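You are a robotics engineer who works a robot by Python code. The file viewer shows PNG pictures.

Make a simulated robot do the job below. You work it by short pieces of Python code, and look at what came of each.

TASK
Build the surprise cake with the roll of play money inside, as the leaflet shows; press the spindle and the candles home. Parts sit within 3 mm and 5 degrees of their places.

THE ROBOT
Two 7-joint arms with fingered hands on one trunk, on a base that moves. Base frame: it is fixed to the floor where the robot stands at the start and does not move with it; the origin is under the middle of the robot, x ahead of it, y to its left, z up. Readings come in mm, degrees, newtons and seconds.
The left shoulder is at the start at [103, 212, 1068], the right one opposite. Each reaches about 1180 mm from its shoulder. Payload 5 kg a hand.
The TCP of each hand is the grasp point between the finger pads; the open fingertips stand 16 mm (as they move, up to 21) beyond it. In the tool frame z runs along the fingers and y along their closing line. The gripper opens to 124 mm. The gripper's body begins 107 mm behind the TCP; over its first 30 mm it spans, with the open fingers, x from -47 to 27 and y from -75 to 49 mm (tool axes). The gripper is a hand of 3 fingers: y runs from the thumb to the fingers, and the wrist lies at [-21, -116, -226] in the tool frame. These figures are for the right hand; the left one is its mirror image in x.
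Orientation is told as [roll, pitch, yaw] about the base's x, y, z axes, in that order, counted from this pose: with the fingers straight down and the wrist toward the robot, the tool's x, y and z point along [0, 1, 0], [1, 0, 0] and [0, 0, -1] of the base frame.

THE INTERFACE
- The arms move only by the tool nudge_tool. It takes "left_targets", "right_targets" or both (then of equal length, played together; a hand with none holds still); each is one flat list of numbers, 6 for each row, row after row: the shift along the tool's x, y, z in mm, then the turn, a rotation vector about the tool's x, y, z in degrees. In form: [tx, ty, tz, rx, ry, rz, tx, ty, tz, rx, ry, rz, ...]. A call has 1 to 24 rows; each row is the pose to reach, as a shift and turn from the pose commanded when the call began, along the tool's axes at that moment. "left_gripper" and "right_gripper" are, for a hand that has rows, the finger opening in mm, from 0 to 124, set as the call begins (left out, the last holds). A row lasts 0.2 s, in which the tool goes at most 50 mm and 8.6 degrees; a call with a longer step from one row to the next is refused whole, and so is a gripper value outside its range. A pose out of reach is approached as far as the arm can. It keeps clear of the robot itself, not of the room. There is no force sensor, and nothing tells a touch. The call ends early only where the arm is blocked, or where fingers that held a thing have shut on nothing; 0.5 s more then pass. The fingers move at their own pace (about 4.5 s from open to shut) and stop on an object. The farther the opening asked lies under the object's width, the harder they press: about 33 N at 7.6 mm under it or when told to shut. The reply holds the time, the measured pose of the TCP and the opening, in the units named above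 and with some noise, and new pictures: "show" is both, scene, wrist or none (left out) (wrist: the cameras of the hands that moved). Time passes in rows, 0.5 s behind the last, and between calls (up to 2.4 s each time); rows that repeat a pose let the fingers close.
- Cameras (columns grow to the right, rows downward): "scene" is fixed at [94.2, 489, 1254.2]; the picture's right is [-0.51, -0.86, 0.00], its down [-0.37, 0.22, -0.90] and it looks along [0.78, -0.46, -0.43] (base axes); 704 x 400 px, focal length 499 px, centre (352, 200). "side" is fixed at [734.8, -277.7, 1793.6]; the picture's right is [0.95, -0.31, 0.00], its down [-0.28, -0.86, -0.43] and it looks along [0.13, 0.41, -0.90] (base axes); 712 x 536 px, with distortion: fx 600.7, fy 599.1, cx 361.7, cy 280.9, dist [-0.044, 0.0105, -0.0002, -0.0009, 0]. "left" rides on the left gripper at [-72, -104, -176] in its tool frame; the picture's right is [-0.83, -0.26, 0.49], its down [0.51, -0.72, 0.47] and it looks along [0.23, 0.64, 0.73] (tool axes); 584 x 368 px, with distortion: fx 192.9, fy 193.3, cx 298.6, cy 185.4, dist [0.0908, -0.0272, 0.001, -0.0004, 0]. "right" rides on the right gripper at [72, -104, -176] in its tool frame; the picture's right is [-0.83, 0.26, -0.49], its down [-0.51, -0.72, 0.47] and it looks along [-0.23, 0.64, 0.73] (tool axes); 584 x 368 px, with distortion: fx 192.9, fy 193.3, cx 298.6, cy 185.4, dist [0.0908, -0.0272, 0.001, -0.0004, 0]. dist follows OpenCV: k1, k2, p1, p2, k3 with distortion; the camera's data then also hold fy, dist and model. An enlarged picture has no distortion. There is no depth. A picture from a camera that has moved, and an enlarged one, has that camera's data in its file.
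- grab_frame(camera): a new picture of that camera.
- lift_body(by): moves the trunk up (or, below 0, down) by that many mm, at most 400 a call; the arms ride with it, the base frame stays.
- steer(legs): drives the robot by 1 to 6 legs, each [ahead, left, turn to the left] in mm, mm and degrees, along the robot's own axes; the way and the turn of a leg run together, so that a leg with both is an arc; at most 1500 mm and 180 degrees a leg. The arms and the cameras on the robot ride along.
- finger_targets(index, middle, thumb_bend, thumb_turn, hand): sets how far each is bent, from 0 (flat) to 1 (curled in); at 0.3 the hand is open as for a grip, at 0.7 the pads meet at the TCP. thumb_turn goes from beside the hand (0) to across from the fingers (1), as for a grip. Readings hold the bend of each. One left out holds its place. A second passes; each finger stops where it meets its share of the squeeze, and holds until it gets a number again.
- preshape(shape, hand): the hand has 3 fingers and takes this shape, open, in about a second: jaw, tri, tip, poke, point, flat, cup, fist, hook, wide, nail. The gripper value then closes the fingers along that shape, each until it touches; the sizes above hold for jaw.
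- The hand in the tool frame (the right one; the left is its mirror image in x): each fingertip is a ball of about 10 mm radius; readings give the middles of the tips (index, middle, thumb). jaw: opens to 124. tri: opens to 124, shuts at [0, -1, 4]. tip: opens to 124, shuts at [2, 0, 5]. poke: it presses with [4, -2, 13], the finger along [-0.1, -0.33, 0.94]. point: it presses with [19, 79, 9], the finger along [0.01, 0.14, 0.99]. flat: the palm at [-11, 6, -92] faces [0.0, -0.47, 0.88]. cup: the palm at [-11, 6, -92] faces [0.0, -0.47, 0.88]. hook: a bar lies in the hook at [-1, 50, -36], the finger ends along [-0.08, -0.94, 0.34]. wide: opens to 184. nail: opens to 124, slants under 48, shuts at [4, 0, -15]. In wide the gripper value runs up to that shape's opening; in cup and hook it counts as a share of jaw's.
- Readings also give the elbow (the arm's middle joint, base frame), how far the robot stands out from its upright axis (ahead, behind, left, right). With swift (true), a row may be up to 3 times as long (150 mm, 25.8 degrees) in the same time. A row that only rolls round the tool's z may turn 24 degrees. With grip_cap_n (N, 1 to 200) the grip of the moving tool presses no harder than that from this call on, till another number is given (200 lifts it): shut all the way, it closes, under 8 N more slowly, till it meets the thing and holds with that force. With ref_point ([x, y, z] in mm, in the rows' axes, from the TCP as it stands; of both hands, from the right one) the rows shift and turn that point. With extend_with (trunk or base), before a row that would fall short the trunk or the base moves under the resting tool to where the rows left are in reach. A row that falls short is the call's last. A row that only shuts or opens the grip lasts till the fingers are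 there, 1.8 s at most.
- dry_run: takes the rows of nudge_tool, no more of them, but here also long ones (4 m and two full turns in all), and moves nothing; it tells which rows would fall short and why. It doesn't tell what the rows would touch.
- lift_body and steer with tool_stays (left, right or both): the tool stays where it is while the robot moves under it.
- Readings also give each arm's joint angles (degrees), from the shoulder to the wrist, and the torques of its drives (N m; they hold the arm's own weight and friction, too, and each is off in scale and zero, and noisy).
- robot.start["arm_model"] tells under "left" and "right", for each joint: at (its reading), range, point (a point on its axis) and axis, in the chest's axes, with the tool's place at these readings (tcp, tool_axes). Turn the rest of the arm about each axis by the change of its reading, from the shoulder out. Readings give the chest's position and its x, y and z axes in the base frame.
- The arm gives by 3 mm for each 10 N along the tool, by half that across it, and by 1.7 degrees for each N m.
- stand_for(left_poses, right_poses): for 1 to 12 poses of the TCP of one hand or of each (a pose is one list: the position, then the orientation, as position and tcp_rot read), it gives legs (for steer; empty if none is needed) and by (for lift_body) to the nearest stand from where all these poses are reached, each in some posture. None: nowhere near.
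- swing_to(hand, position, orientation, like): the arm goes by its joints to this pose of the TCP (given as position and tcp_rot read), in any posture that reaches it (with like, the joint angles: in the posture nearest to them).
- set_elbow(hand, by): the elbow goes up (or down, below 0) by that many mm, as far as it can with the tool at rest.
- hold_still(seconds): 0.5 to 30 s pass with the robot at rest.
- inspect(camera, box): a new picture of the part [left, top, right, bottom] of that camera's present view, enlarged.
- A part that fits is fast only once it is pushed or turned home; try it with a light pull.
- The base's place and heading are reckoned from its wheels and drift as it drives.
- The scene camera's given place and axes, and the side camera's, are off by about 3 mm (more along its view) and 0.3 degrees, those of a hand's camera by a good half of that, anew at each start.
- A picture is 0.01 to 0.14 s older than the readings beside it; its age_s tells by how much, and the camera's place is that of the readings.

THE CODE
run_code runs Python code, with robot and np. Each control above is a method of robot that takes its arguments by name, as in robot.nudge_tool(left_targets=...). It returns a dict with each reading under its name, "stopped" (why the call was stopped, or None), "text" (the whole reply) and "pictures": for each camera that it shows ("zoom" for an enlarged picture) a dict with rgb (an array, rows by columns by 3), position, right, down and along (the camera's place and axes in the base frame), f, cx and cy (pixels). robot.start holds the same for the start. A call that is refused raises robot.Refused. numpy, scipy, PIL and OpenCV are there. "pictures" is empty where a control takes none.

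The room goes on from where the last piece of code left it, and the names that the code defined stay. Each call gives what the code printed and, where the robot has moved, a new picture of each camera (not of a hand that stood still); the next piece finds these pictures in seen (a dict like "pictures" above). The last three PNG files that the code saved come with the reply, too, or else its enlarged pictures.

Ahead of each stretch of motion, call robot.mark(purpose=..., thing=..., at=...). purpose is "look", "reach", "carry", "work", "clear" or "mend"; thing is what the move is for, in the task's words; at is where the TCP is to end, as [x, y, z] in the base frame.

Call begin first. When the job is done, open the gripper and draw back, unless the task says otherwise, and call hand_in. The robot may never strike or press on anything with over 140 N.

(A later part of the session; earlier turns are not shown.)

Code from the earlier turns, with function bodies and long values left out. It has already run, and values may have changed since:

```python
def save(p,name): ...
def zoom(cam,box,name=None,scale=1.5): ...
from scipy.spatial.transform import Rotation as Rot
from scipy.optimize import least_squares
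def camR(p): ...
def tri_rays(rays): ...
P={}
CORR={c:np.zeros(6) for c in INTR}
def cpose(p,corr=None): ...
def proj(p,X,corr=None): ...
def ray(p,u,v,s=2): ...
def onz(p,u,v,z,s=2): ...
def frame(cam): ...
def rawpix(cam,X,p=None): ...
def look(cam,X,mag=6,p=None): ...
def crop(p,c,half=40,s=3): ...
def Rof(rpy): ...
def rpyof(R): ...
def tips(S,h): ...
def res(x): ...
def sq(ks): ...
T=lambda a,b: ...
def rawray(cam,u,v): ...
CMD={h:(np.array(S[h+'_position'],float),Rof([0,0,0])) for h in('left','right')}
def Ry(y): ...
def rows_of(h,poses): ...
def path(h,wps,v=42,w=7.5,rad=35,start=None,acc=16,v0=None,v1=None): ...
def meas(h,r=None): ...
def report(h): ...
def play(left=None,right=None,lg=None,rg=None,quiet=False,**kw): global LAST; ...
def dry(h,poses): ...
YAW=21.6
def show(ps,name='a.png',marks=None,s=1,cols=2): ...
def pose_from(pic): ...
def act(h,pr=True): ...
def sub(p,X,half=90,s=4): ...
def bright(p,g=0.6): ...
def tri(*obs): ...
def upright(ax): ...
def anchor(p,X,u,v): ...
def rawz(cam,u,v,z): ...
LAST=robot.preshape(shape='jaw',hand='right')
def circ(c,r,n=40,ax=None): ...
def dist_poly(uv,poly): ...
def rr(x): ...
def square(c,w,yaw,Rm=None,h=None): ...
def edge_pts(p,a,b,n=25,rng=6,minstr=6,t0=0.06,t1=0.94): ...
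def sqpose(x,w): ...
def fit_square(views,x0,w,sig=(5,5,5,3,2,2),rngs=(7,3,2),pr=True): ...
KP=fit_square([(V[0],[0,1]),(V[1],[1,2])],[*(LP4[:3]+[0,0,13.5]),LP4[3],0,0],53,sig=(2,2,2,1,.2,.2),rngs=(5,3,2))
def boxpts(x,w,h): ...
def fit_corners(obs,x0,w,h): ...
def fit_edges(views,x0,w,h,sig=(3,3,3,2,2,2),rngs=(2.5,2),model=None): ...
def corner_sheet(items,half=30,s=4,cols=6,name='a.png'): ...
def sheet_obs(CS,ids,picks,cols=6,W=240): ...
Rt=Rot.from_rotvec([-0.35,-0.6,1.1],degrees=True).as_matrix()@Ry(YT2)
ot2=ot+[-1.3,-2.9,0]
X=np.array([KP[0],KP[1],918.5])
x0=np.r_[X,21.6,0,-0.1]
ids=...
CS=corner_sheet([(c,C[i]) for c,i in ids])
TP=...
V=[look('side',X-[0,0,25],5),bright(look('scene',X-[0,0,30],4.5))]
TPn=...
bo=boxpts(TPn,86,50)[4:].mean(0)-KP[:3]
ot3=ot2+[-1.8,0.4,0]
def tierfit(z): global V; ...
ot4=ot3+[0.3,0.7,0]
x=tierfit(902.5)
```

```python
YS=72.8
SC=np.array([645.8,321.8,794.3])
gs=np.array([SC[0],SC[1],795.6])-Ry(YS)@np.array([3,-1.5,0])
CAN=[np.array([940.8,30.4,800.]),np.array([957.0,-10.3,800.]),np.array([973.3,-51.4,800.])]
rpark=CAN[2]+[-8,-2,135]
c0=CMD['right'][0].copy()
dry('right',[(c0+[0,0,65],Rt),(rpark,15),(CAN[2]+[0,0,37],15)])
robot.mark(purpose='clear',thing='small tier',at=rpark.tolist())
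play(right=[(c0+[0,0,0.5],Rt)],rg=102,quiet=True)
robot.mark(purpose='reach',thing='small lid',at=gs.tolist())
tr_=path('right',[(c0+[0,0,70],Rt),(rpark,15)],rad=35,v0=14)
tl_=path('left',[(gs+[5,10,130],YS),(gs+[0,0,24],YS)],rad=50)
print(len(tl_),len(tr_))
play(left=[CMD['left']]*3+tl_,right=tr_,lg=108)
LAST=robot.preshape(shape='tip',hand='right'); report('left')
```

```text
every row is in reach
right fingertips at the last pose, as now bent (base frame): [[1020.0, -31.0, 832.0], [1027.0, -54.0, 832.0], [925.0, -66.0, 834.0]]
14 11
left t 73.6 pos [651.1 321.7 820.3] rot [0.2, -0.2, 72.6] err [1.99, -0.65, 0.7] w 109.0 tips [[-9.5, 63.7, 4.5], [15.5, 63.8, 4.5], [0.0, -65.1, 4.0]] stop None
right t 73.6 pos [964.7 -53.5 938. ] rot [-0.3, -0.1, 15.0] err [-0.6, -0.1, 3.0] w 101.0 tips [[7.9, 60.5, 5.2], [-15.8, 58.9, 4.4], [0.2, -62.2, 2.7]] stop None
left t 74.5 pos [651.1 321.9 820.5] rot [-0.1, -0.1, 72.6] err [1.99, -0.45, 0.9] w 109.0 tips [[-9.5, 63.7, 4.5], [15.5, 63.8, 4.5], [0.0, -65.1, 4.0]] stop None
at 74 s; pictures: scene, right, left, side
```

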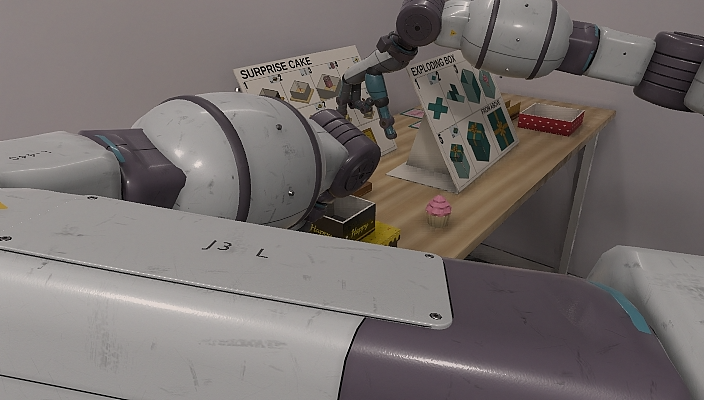

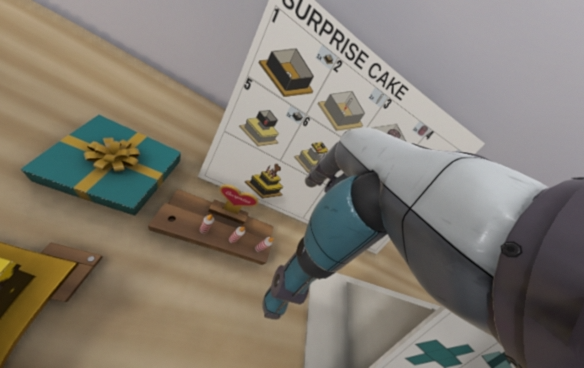

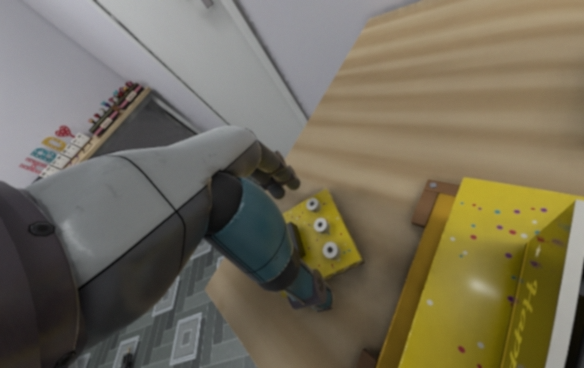

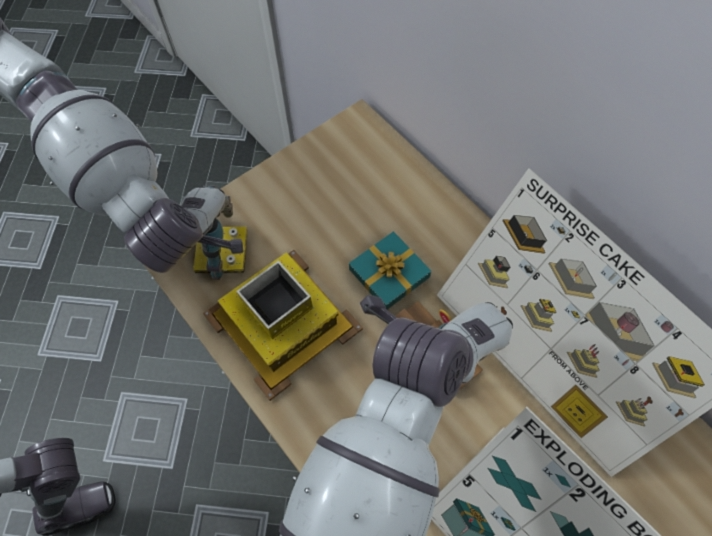

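```python
act('left')
X=np.array([KP[0],KP[1],902.8])
V=[look('side',X-[0,0,25],5),bright(look('scene',X-[0,0,30],4.5))]
TP=fit_edges([(V[0],[(0,1),(2,3),(1,2),(3,0)])],np.r_[719.9,146.6,902.8,22.8,0,-0.15],86,50,sig=(3,3,.05,2,.05,.05),rngs=(3,2.5,2))
V+=[bright(look('left',SC,2)),bright(look('side',SC,4))]
show(V,marks=list(boxpts(TP,86,50)[:4])+list(square(SC,92,YS)[:4])+list(tips(LAST,'left')))
```

```text
act left [651.1 322.4 819. ] [0.0, -0.19, 72.63] err [1.99, 0.1, -0.65]
edges [719.93, 146.65, 902.81, 22.75, 0.04, -0.15] n [24, 25, 25, 25] rms 0.42
at 74 s; pictures: a.png
```

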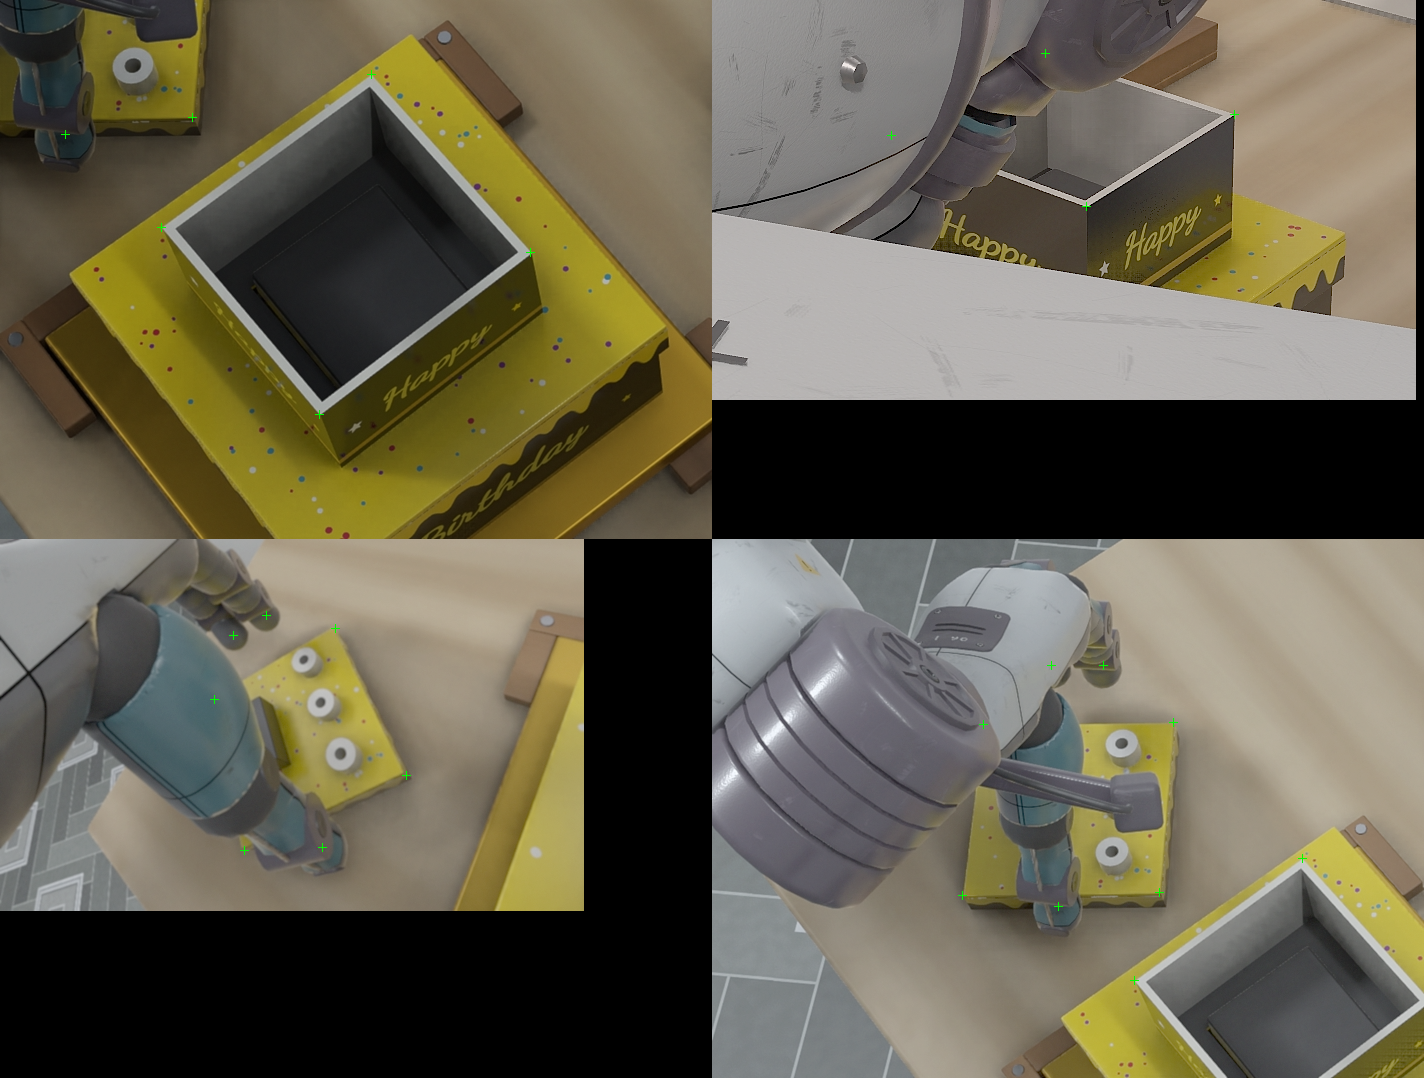

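```python
gs2=gs+[-1.5,0.2,0]
play(left=path('left',[(gs2,YS)],acc=8),lg=102,quiet=True)
play(left=[(gs2,YS)],lg=0,grip_cap_n=12)
assert 82<LAST['left_width']<94
YS2=YS-140.05
os_=np.array([TP[0],TP[1],902.8+14.5+6+1.3])-Ry(YS2)@np.array([3,-1.5,0])
robot.mark(purpose='carry',thing='small lid',at=(os_-[0,0,17]).tolist())
t_=path('left',[(gs2+[0,0,40],YS),(gs2+[5,-10,160],YS-45),(os_+[0,0,32],YS2),(os_,YS2)],rad=[20,50,24],v=38,w=8.2,v0=8,v1=8); print(len(t_))
print(np.array([np.r_[p,rpyof(R)[2]] for p,R in t_])[::2])
play(left=t_)
```

```text
left t 77.1 pos [649.2 322.  795.4] rot [0.1, -0.2, 72.6] err [1.59, -0.55, -0.2] w 84.7 tips [[-8.6, 53.3, 5.1], [14.8, 53.8, 3.8], [0.0, -54.2, 2.6]] stop None
23
[[647.6 322.5 803.3  72.8]
 [647.9 322.  841.   70.3]
 [649.5 318.8 880.5  56. ]
 [651.2 315.3 922.9  40.1]
 [655.8 304.2 952.5  24.1]
 [666.  277.9 955.8   8.2]
 [676.9 249.7 956.   -7.7]
 [687.8 221.5 956.1 -23.6]
 [698.7 193.3 956.3 -39.5]
 [709.5 165.3 956.5 -55.3]
 [717.2 145.4 947.3 -66.5]
 [717.7 144.1 924.6 -67.3]]
left t 82.1 pos [718.6 143.2 924.3] rot [-0.1, 0.1, -66.9] err [0.85, -0.91, -0.3] w 86.4 tips [[-8.6, 53.3, 5.1], [14.9, 53.3, 4.8], [-1.2, -55.3, 3.5]] stop None
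at 82 s; pictures: scene, left, side
```

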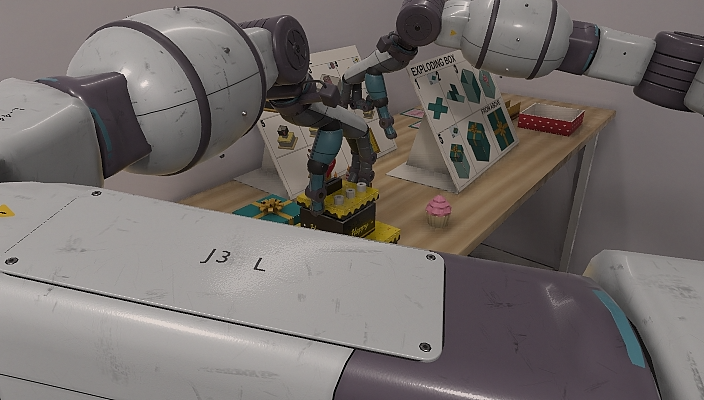

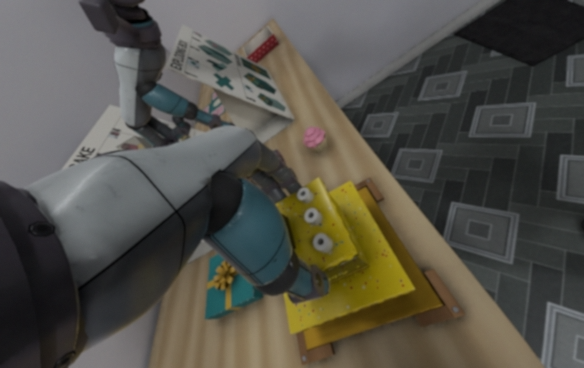

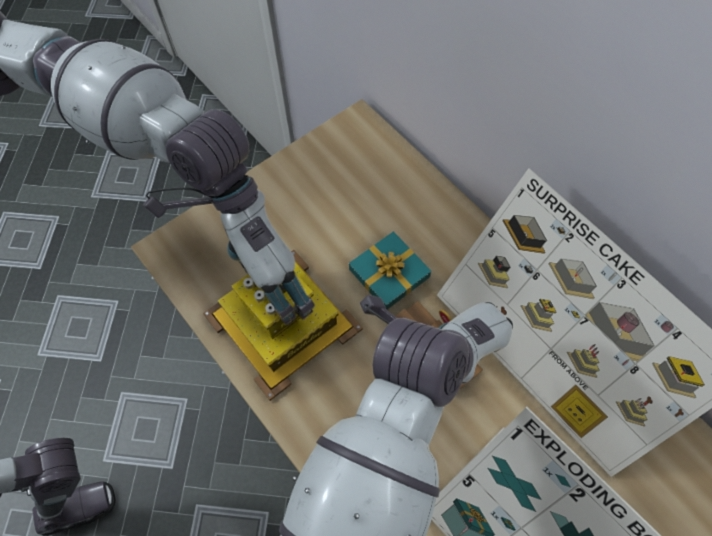

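```python
act('left')
def slidfit(z,rngs=(9,4,2)):
    global V
    X=np.array([TP[0],TP[1],z])
    V=[look('side',X-[0,0,10],5),bright(look('scene',X-[0,0,10],4.5))]
    return fit_edges([(V[0],[(0,1),(2,3),(1,2),(3,0)]),(V[1],[(0,1),(2,3),(1,2),(3,0)])],np.r_[X,TP[3],0,0],92,14.5,sig=(4,4,3,3,2,2),rngs=rngs)
x=slidfit(923.3)
show(V,marks=list(boxpts(x,92,14.5)))
```

```text
act left [718.1 143.3 924.7] [-0.11, 0.13, -67.03] err [0.39, -0.78, 0.12]
edges [719.37, 145.65, 923.59, 22.59, -0.56, -0.59] n [7, 9, 1, 23, 15, 9, 11, 25] rms 0.47
at 82 s; pictures: a.png
```

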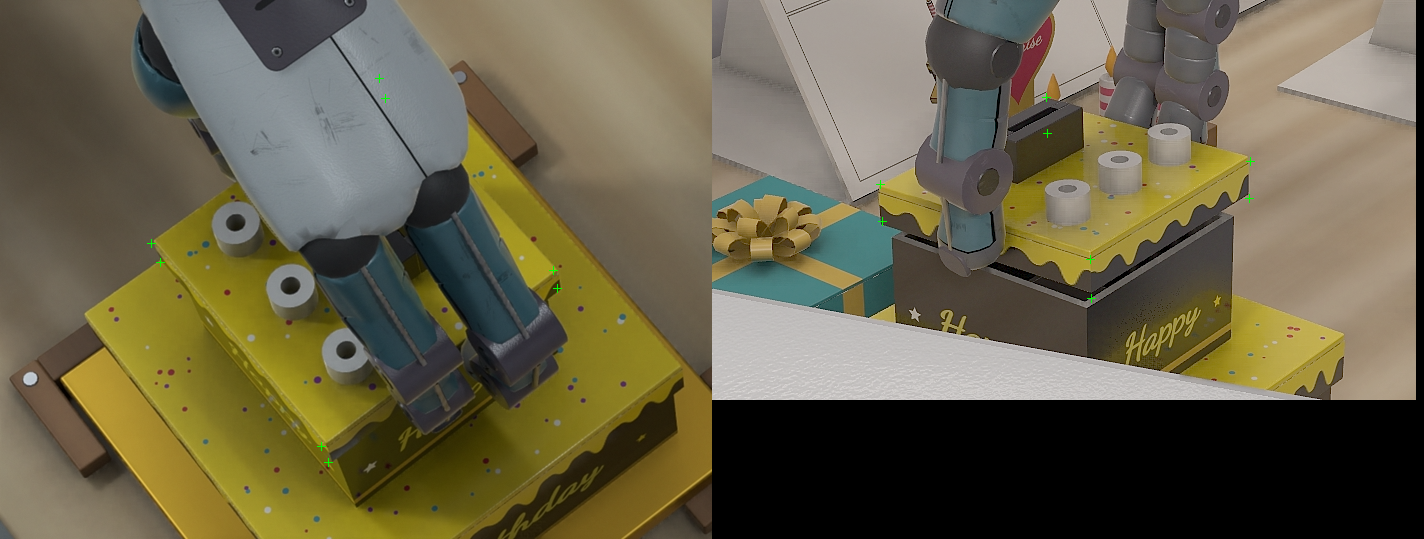

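```python
def slidpts(x):
    Rm=Rot.from_rotvec([x[4],x[5],0],degrees=True).as_matrix()@Rot.from_euler('z',x[3],degrees=True).as_matrix()
    return np.vstack([boxpts(x,92,14.5),x[:3]+np.array([[-23.85,29.05,10.4],[-23.85,0,10.4],[-23.85,-29.05,10.4]])@Rm.T])
C=slidpts(x); ids=[('side',0),('side',2),('side',3),('side',8),('side',9),('side',10),('scene',0),('scene',1),('scene',3),('scene',4),('scene',5),('scene',7),('scene',8),('scene',9),('scene',10)]
Ct=boxpts(TP,86,50)
CS=corner_sheet([(c,C[i]) for c,i in ids]+[('scene',Ct[0]),('scene',Ct[1]),('scene',Ct[3])])
```

```text
at 82 s; pictures: a.png
```

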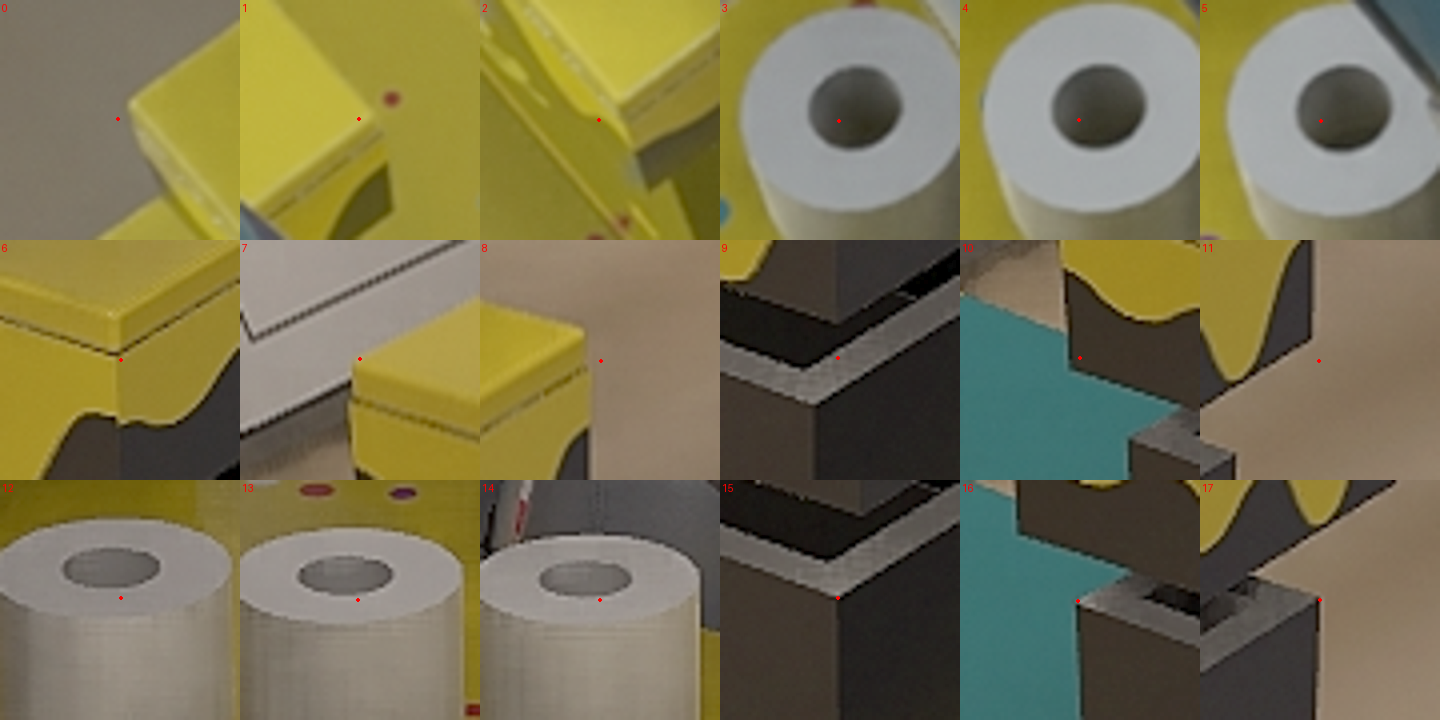

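```python
def fit_model(obs,x0,model):
    s=least_squares(lambda x: np.concatenate([proj(p,model(x)[i])-uv for p,i,uv in obs]),x0,loss='soft_l1',f_scale=2); print('model',np.round(s.x,2).tolist(),s.fun); return s.x
SLP=fit_model(sheet_obs(CS,ids,{0:(128,104),1:(379,117),2:(620,111),3:(855,108),4:(1098,107),5:(1344,108),6:(116,320),7:(351,366),8:(587,330),9:(837,324),10:(1069,368),11:(1311,337),12:(111.5,568),13:(345.5,575.5),14:(586,578)}),x,slidpts)
print(slidpts(SLP)[4:8].mean(0)-TP[:3], slidpts(SLP)[4:8,2]-TP[2])
```

```text
model [720.54, 145.81, 923.95, 22.96, -0.81, 1.28] [-0.7  0.1 -1.  -0.8 -0.4 -5.   1.  -0.8  1.7 -1.5  1.5 -0.7  0.2  0.6  1.2 -0.5  1.6  3.3  1.6 -2.8  6.3 -1.1  1.1 -0.8 -1.   2.1  0.1  0.8 -0.7  1.2]
[ 0.3 -1.   6.6] [7.7 5.2 5.6 8. ]
at 82 s; pictures: none, as the robot has not moved
```

```python
Rsl=Rot.from_rotvec([0.8,-1.4,-0.2],degrees=True).as_matrix()@Ry(YS2)
os2=os_+[-0.6,0.8,0]
play(left=[(os2-[0,0,z],Rsl) for z in(1.5,3,4.3)])
```

```text
left t 83.0 pos [718.6 145.2 919.9] rot [1.8, 0.2, -67.6] err [1.45, 0.29, -0.4] w 86.4 tips [[-8.6, 53.3, 5.1], [14.9, 53.3, 4.8], [-1.2, -55.3, 3.5]] stop None
at 83 s; pictures: scene, left, side
```

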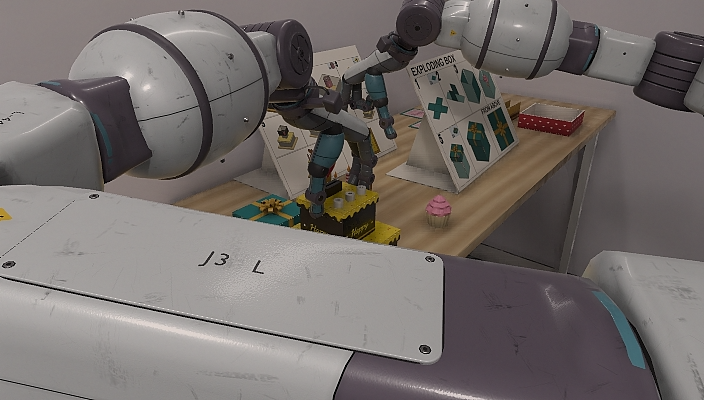

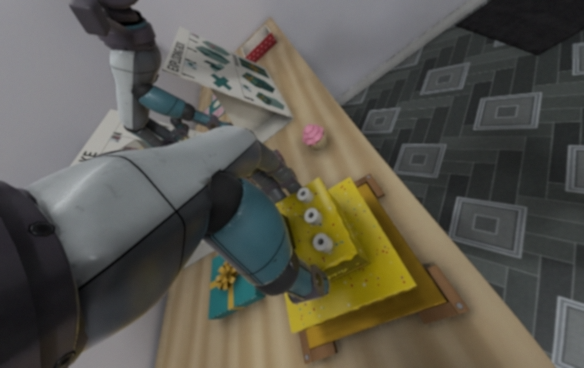

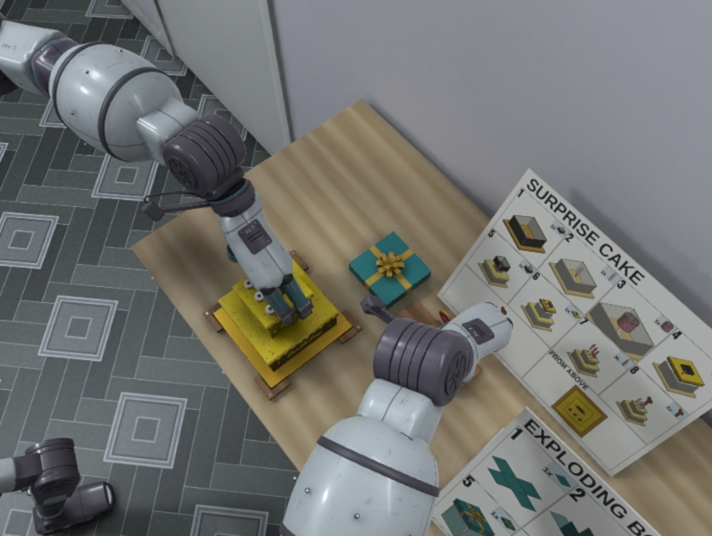

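```python
x=np.r_[TP[:2],919.6,22.75,0,-0.15]
C=slidpts(x); ids=[('side',2),('side',8),('side',10),('scene',4),('scene',5),('scene',7)]
CS=corner_sheet([(c,C[i]) for c,i in ids])
```

```text
at 83 s; pictures: a.png
```

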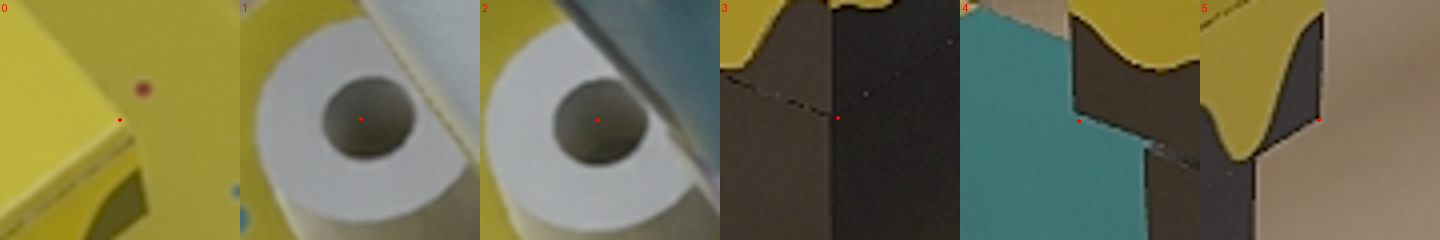

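```python
os3=os2+[-0.3,0,0]
play(left=[(os3-[0,0,z],Rsl) for z in(6,8,10.5)])
x=slidfit(913.4,(4,2.5,2))
if x[2]<914.6 and abs(x[4:]).max()<1.2:
    play(left=[(os3-[0,0,z],Rsl) for z in(13.5,16,18,19)])
    x=slidfit(905.8,(4,2.5,2))
show(V,marks=list(slidpts(x)))
```

```text
left t 83.9 pos [717.1 143.9 913.6] rot [1.8, 0.2, -67.6] err [0.25, -1.01, -0.5] w 86.4 tips [[-8.6, 53.3, 5.1], [14.9, 53.3, 4.8], [-1.2, -55.3, 3.5]] stop None
edges [719.07, 146.15, 914.37, 22.23, 0.1, -0.95] n [7, 12, 13, 18, 22, 22, 12, 25] rms 0.37
left t 85.0 pos [717.3 143.6 907.7] rot [1.8, 0.2, -67.6] err [0.45, -1.31, 2.1] w 87.4 tips [[-7.5, 52.9, 4.7], [14.9, 53.3, 4.8], [0.7, -53.6, 3.7]] stop None
edges [720.79, 146.58, 905.74, 21.84, 0.18, -0.23] n [2, 7, 15, 9, 19, 23, 9, 25] rms 0.26
at 85 s; pictures: scene, left, side, a.png
```

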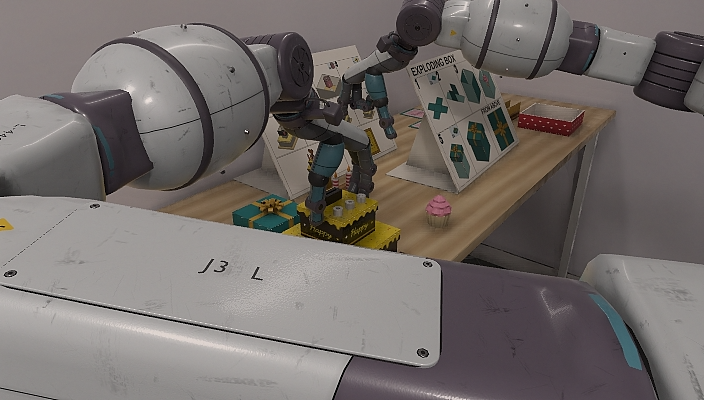

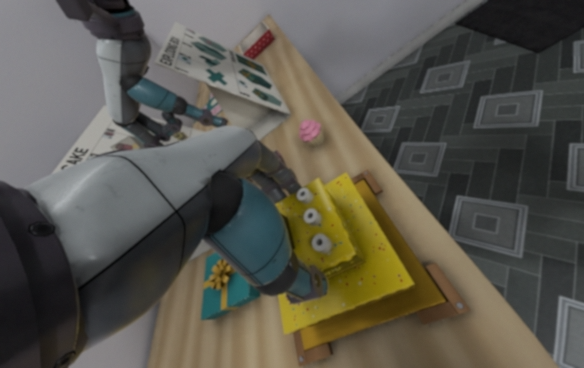

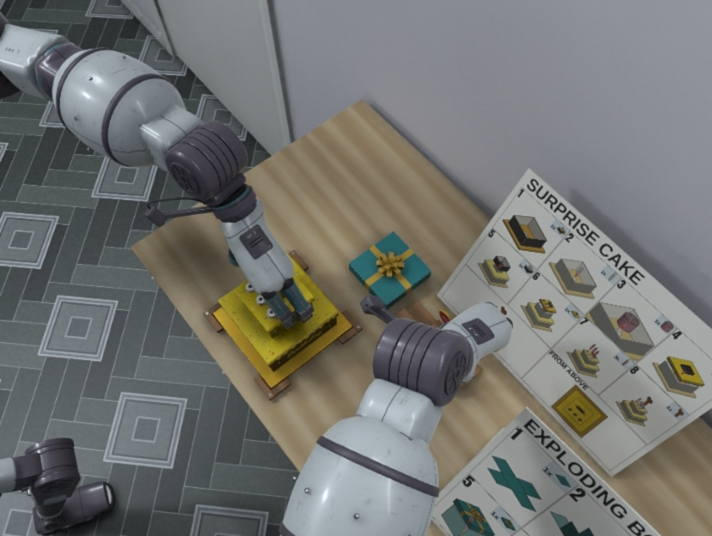

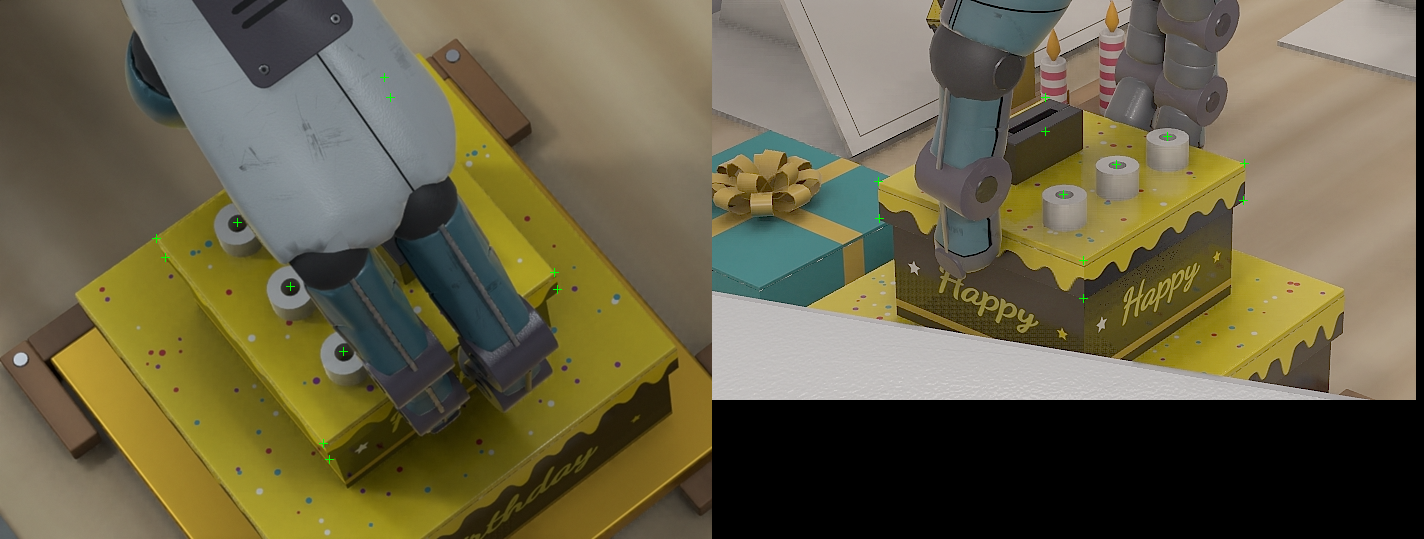

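```python
PIN=np.array([1.3,0.7,0]); YC=15
gc=CAN[2]+[0,0,37]-Ry(YC)@PIN
lpark=np.array([870,380,970.]); c0=CMD['left'][0].copy()
robot.mark(purpose='clear',thing='small lid',at=lpark.tolist())
play(left=[(c0+[0,0,1.2],Rsl)]*3,right=[CMD['right']]*3,lg=106,rg=90,quiet=True)
robot.mark(purpose='reach',thing='candle',at=gc.tolist())
tl_=path('left',[(c0+[0,0,70],Rsl),(lpark,-65)],rad=30,v0=12,v=32)
p0=CMD['right'][0]
tr_=path('right',[(gc+[0,0,50],YC),(gc,YC)],rad=30,v=10,acc=5)
print(len(tl_),len(tr_))
play(left=tl_,right=tr_,rg=25)
```

```text
13 11
left t 89.3 pos [868.8 380.6 969.9] rot [0.0, 0.0, -64.9] err [-1.2, 0.6, -0.1] w 105.4 tips [[-8.4, 62.8, 4.9], [15.6, 62.3, 4.9], [-0.4, -63.9, 2.8]] stop None
right t 89.3 pos [972.9 -53.1 836.9] rot [-0.3, -0.1, 15.1] err [-0.06, -0.26, -0.1] w 26.4 tips [[1.7, 22.1, 5.1], [-12.7, -4.4, -56.3], [-0.2, -23.8, 2.8]] stop None
at 89 s; pictures: scene, right, left, side
```

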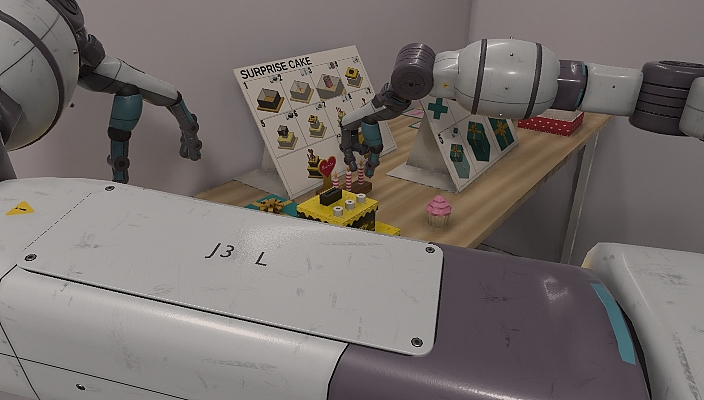

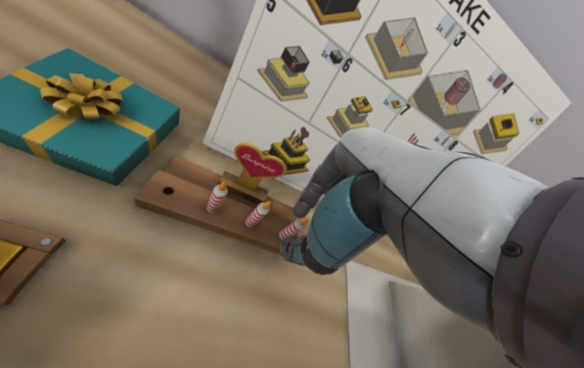

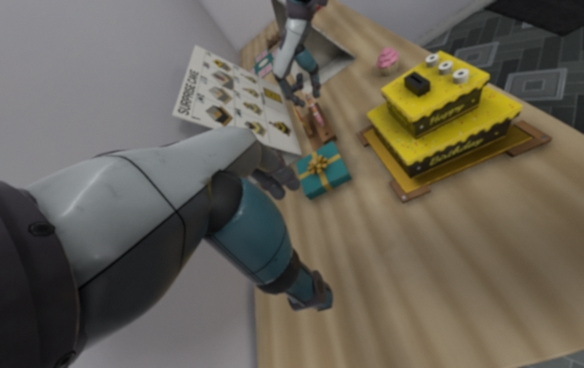

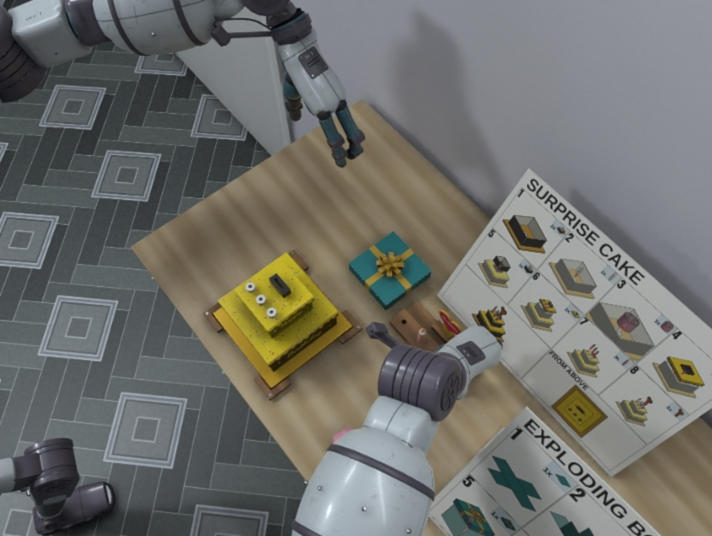

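```python
act('right')
X=CAN[2]+[0,0,35]
V=[bright(sub(look('scene',X,6),X,115,2)),bright(sub(look('right',X,3),X,115,2)),bright(sub(look('left',X,6),X,115,2))]
show(V,marks=list(tips(LAST,'right'))+[P['f3'],CAN[2]],cols=3,name='b.png')
x=np.r_[720.8,146.6,905.8,21.9,0,-0.15]
C=slidpts(x); ids=[('side',8),('side',9),('side',10),('scene',8),('scene',9),('scene',10),('left',8),('left',9),('left',10),('side',1),('side',2),('scene',1)]
CS=corner_sheet([(c,C[i]) for c,i in ids])
```

```text
act right [974.  -50.6 837.1] [-0.02, -0.12, 15.09] err [1.0, 2.22, 0.06]
at 89 s; pictures: b.png, a.png
```

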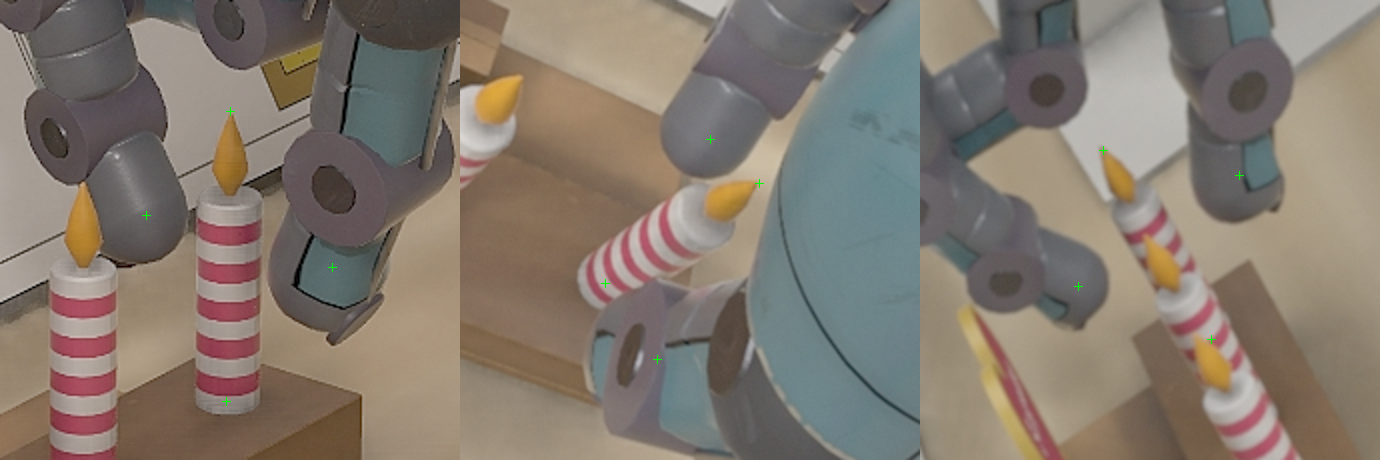

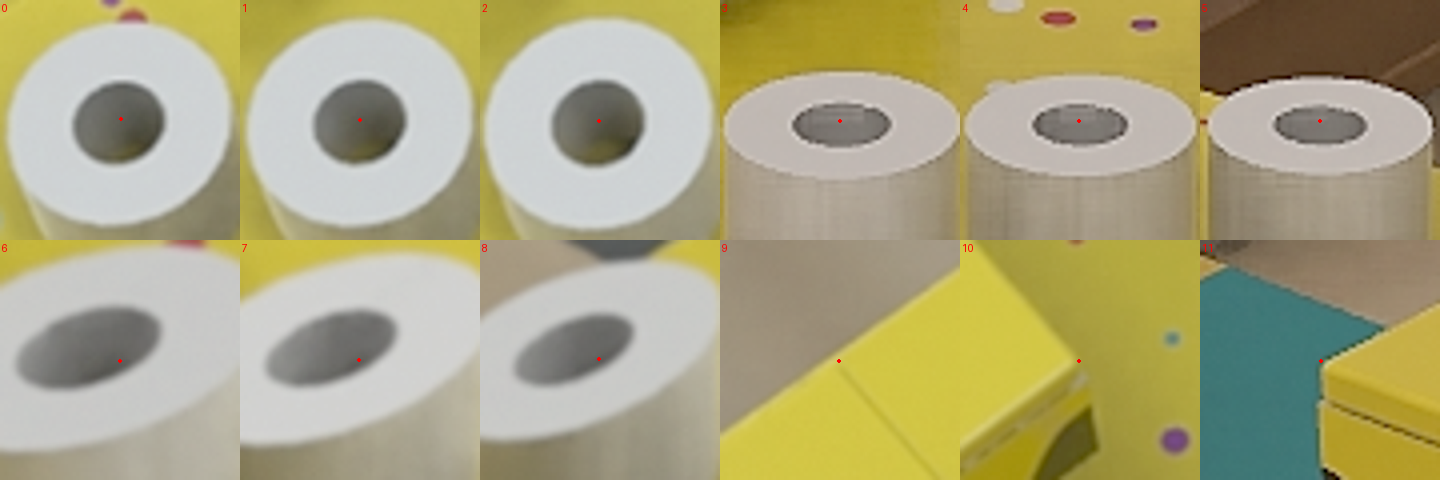

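```python
HOLE=[]
for k,(a,b) in enumerate([((119,123),(841.5,125)),((360,122.5),(1080,125)),((598,123),(1321,125))]):
    h,e=tri((CS[k],a[0]-240*k,a[1]),(CS[3+k],b[0]-240*(3+k),b[1])); HOLE.append(h); print(h,e)
# freeze the resting left camera, lined up with the fixed ones
lo=[(CS[6],HOLE[0],(88,107.5)),(CS[7],HOLE[1],(91,108)),(CS[8],HOLE[2],(94,109.5)),(V[2],P['f3'],(182,146))]
def f(c): return np.concatenate([(c-CORR['left'])/[1.5,1.5,1.5,.15,.15,.15]]+[(proj(p,X_,{'left':c})-uv)/2 for p,X_,uv in lo])
s_=least_squares(f,CORR['left']); print(s_.fun); CORR_L0=CORR['left'].copy(); CORR['left']=s_.x
FROZEN={k:CS[6][k] for k in('position','right','down','along')}; FROZEN['cam']='left'
_look=look
def look(cam,X,mag=6,p=None):
    if cam=='left' and FROZEN:
        q=_look(cam,X,mag,FROZEN); q.update(FROZEN); return q
    return _look(cam,X,mag,p)
W=[anchor(p,P['f3'],*uv) for p,uv in zip(V,[(231,108),(298,181),(182,146)])]
R=Ry(YC)
ix,e=tri((W[0],137,213),(W[1],250,128),(W[2],150,285)); print(R.T@(ix-CAN[2]),e)
th,e=tri((W[0],327,277),(W[2],315,178)); print(R.T@(th-CAN[2]),e)
def intool(p,u,v,ztool):
    tp,R=pose_from(p); o,d=ray(p,u,v,1); o=R.T@(o-tp); d=R.T@d; return o+d*(ztool-o[2])/d[2]
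print('flame in tool',intool(V[1],298,181,-21.7),'index',intool(V[1],250,128,4.8))
```

```text
[687.6 164.6 915.9] [0.1 0.1]
[698.6 137.7 915.9] [0. 0.]
[709.4 110.8 916. ] [0. 0.]
[ 0.5  1.  -1.2 -0.3 -0.1  0.1  0.3 -0.1 -0.3  0.4  0.2 -0.3 -0.5  0.1]
[  0.5  23.4 -31.6] [0.5 0.  0.5]
[ -2.3 -23.  -31.7] [0.8 0.8]
flame in tool [  0.   -0.6 -21.7] index [ 0.8 22.5  4.8]
at 89 s; pictures: none, as the robot has not moved
```

```python
gc2=gc+Ry(YC)@np.array([0.2,-1.4,0])
play(right=[(gc2,YC)]*5,rg=0,grip_cap_n=20)
```

```text
right t 90.8 pos [970.8 -51.1 837.4] rot [-0.3, -0.1, 15.0] err [-0.76, 1.91, 0.4] w 9.4 tips [[3.7, 13.4, 5.8], [-14.1, -4.3, -62.9], [0.0, -13.6, 2.5]] stop None
at 91 s; pictures: scene, right, side
```

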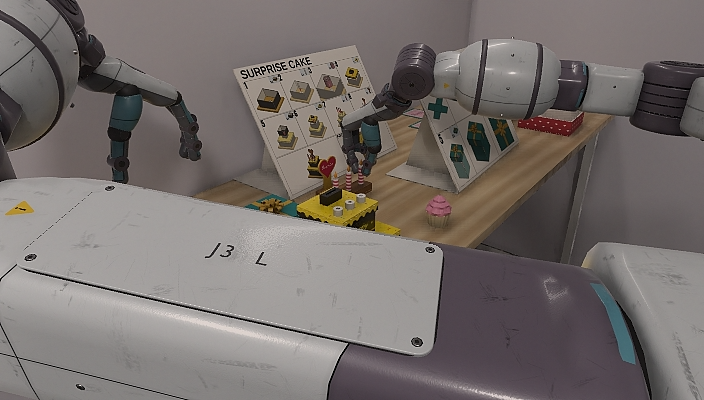

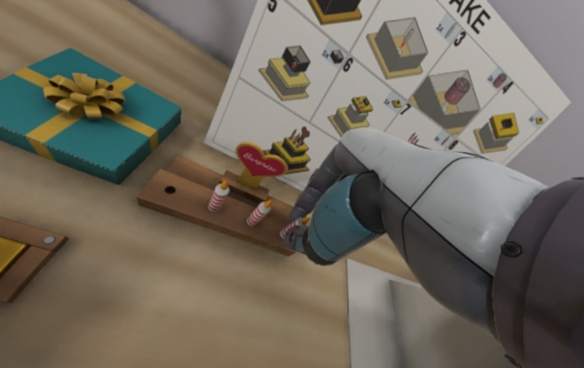

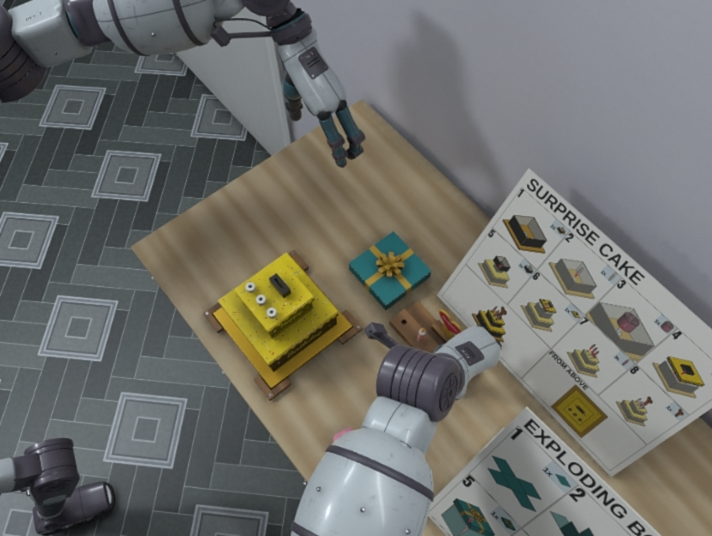

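```python
V=[bright(sub(look('scene',X,6),X,115,2)),bright(sub(look('right',X,3),X,115,2)),bright(sub(look('left',X,6),X,115,2))]
show(V,marks=[P['f3'],CAN[2]],cols=3)
```

```text
at 91 s; pictures: a.png
```

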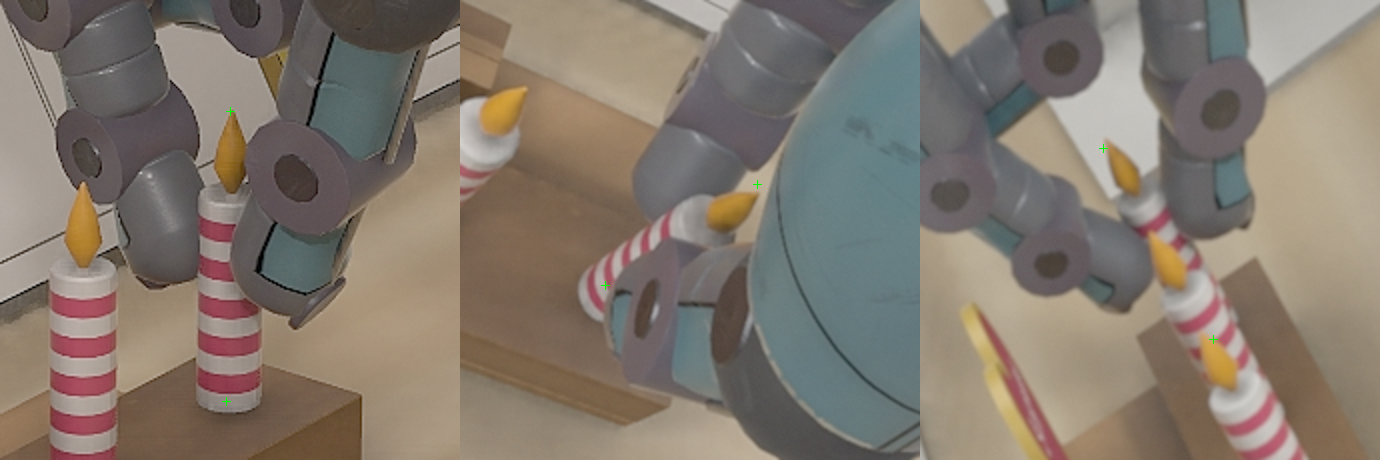

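```python
def carry_candle(k,g_,y_):
    oc=HOLE[k]+[0,0,53]-Ry(YAW)@np.array([0.5,0.9,0])
    robot.mark(purpose='carry',thing='candle',at=(oc-[0,0,16]).tolist())
    t_=path('right',[(g_+[0,0,60],y_),(g_+[-25,10,160],y_+(YAW-y_)*0.2),(oc+[0,0,30],YAW),(oc,YAW)],rad=[25,50,24],v=40,v0=6,v1=8); print(len(t_))
    play(right=t_); return oc
oc=carry_candle(0,gc2,YC)
```

```text
18
right t 95.0 pos [686.6 162.1 967.9] rot [0.1, 0.0, 21.4] err [-0.38, -1.73, -0.98] w 9.5 tips [[3.2, 12.5, 5.4], [-13.3, -2.6, -71.9], [0.0, -13.6, 2.5]] stop None
at 95 s; pictures: scene, right, side
```

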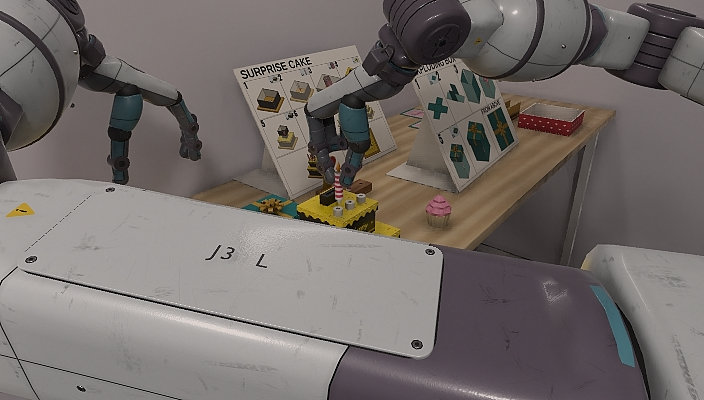

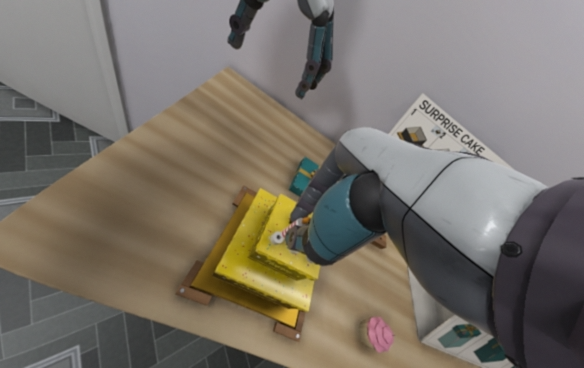

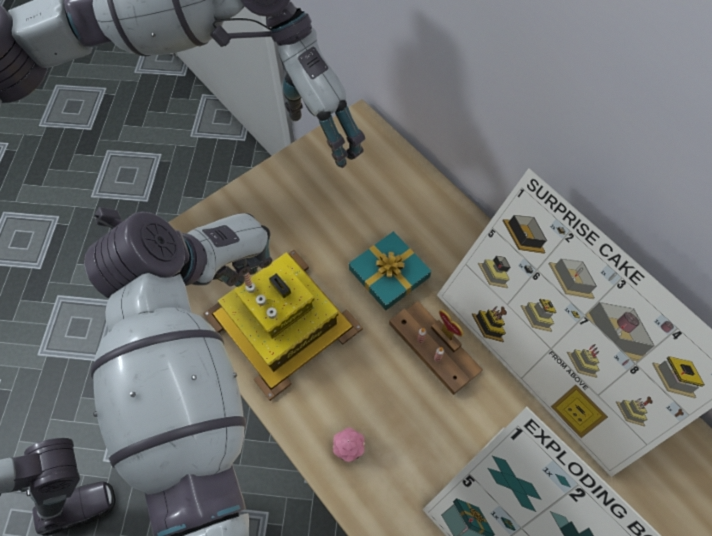

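```python
act('right')
def cviews(k,dz=36,name='a.png'):
    global V
    X=HOLE[k]+[0,0,dz]
    V=[bright(sub(look('scene',X,5),X,150,2)),bright(sub(look('side',X,6),X,150,2)),bright(sub(look('left',X,3),X,150,2)),bright(sub(look('right',X,3),X,150,2))]
    show(V,marks=HOLE,name=name)
cviews(0)
```

```text
act right [686.9 163.1 968.5] [0.26, -0.02, 21.41] err [-0.05, -0.73, -0.36]
at 95 s; pictures: a.png
```

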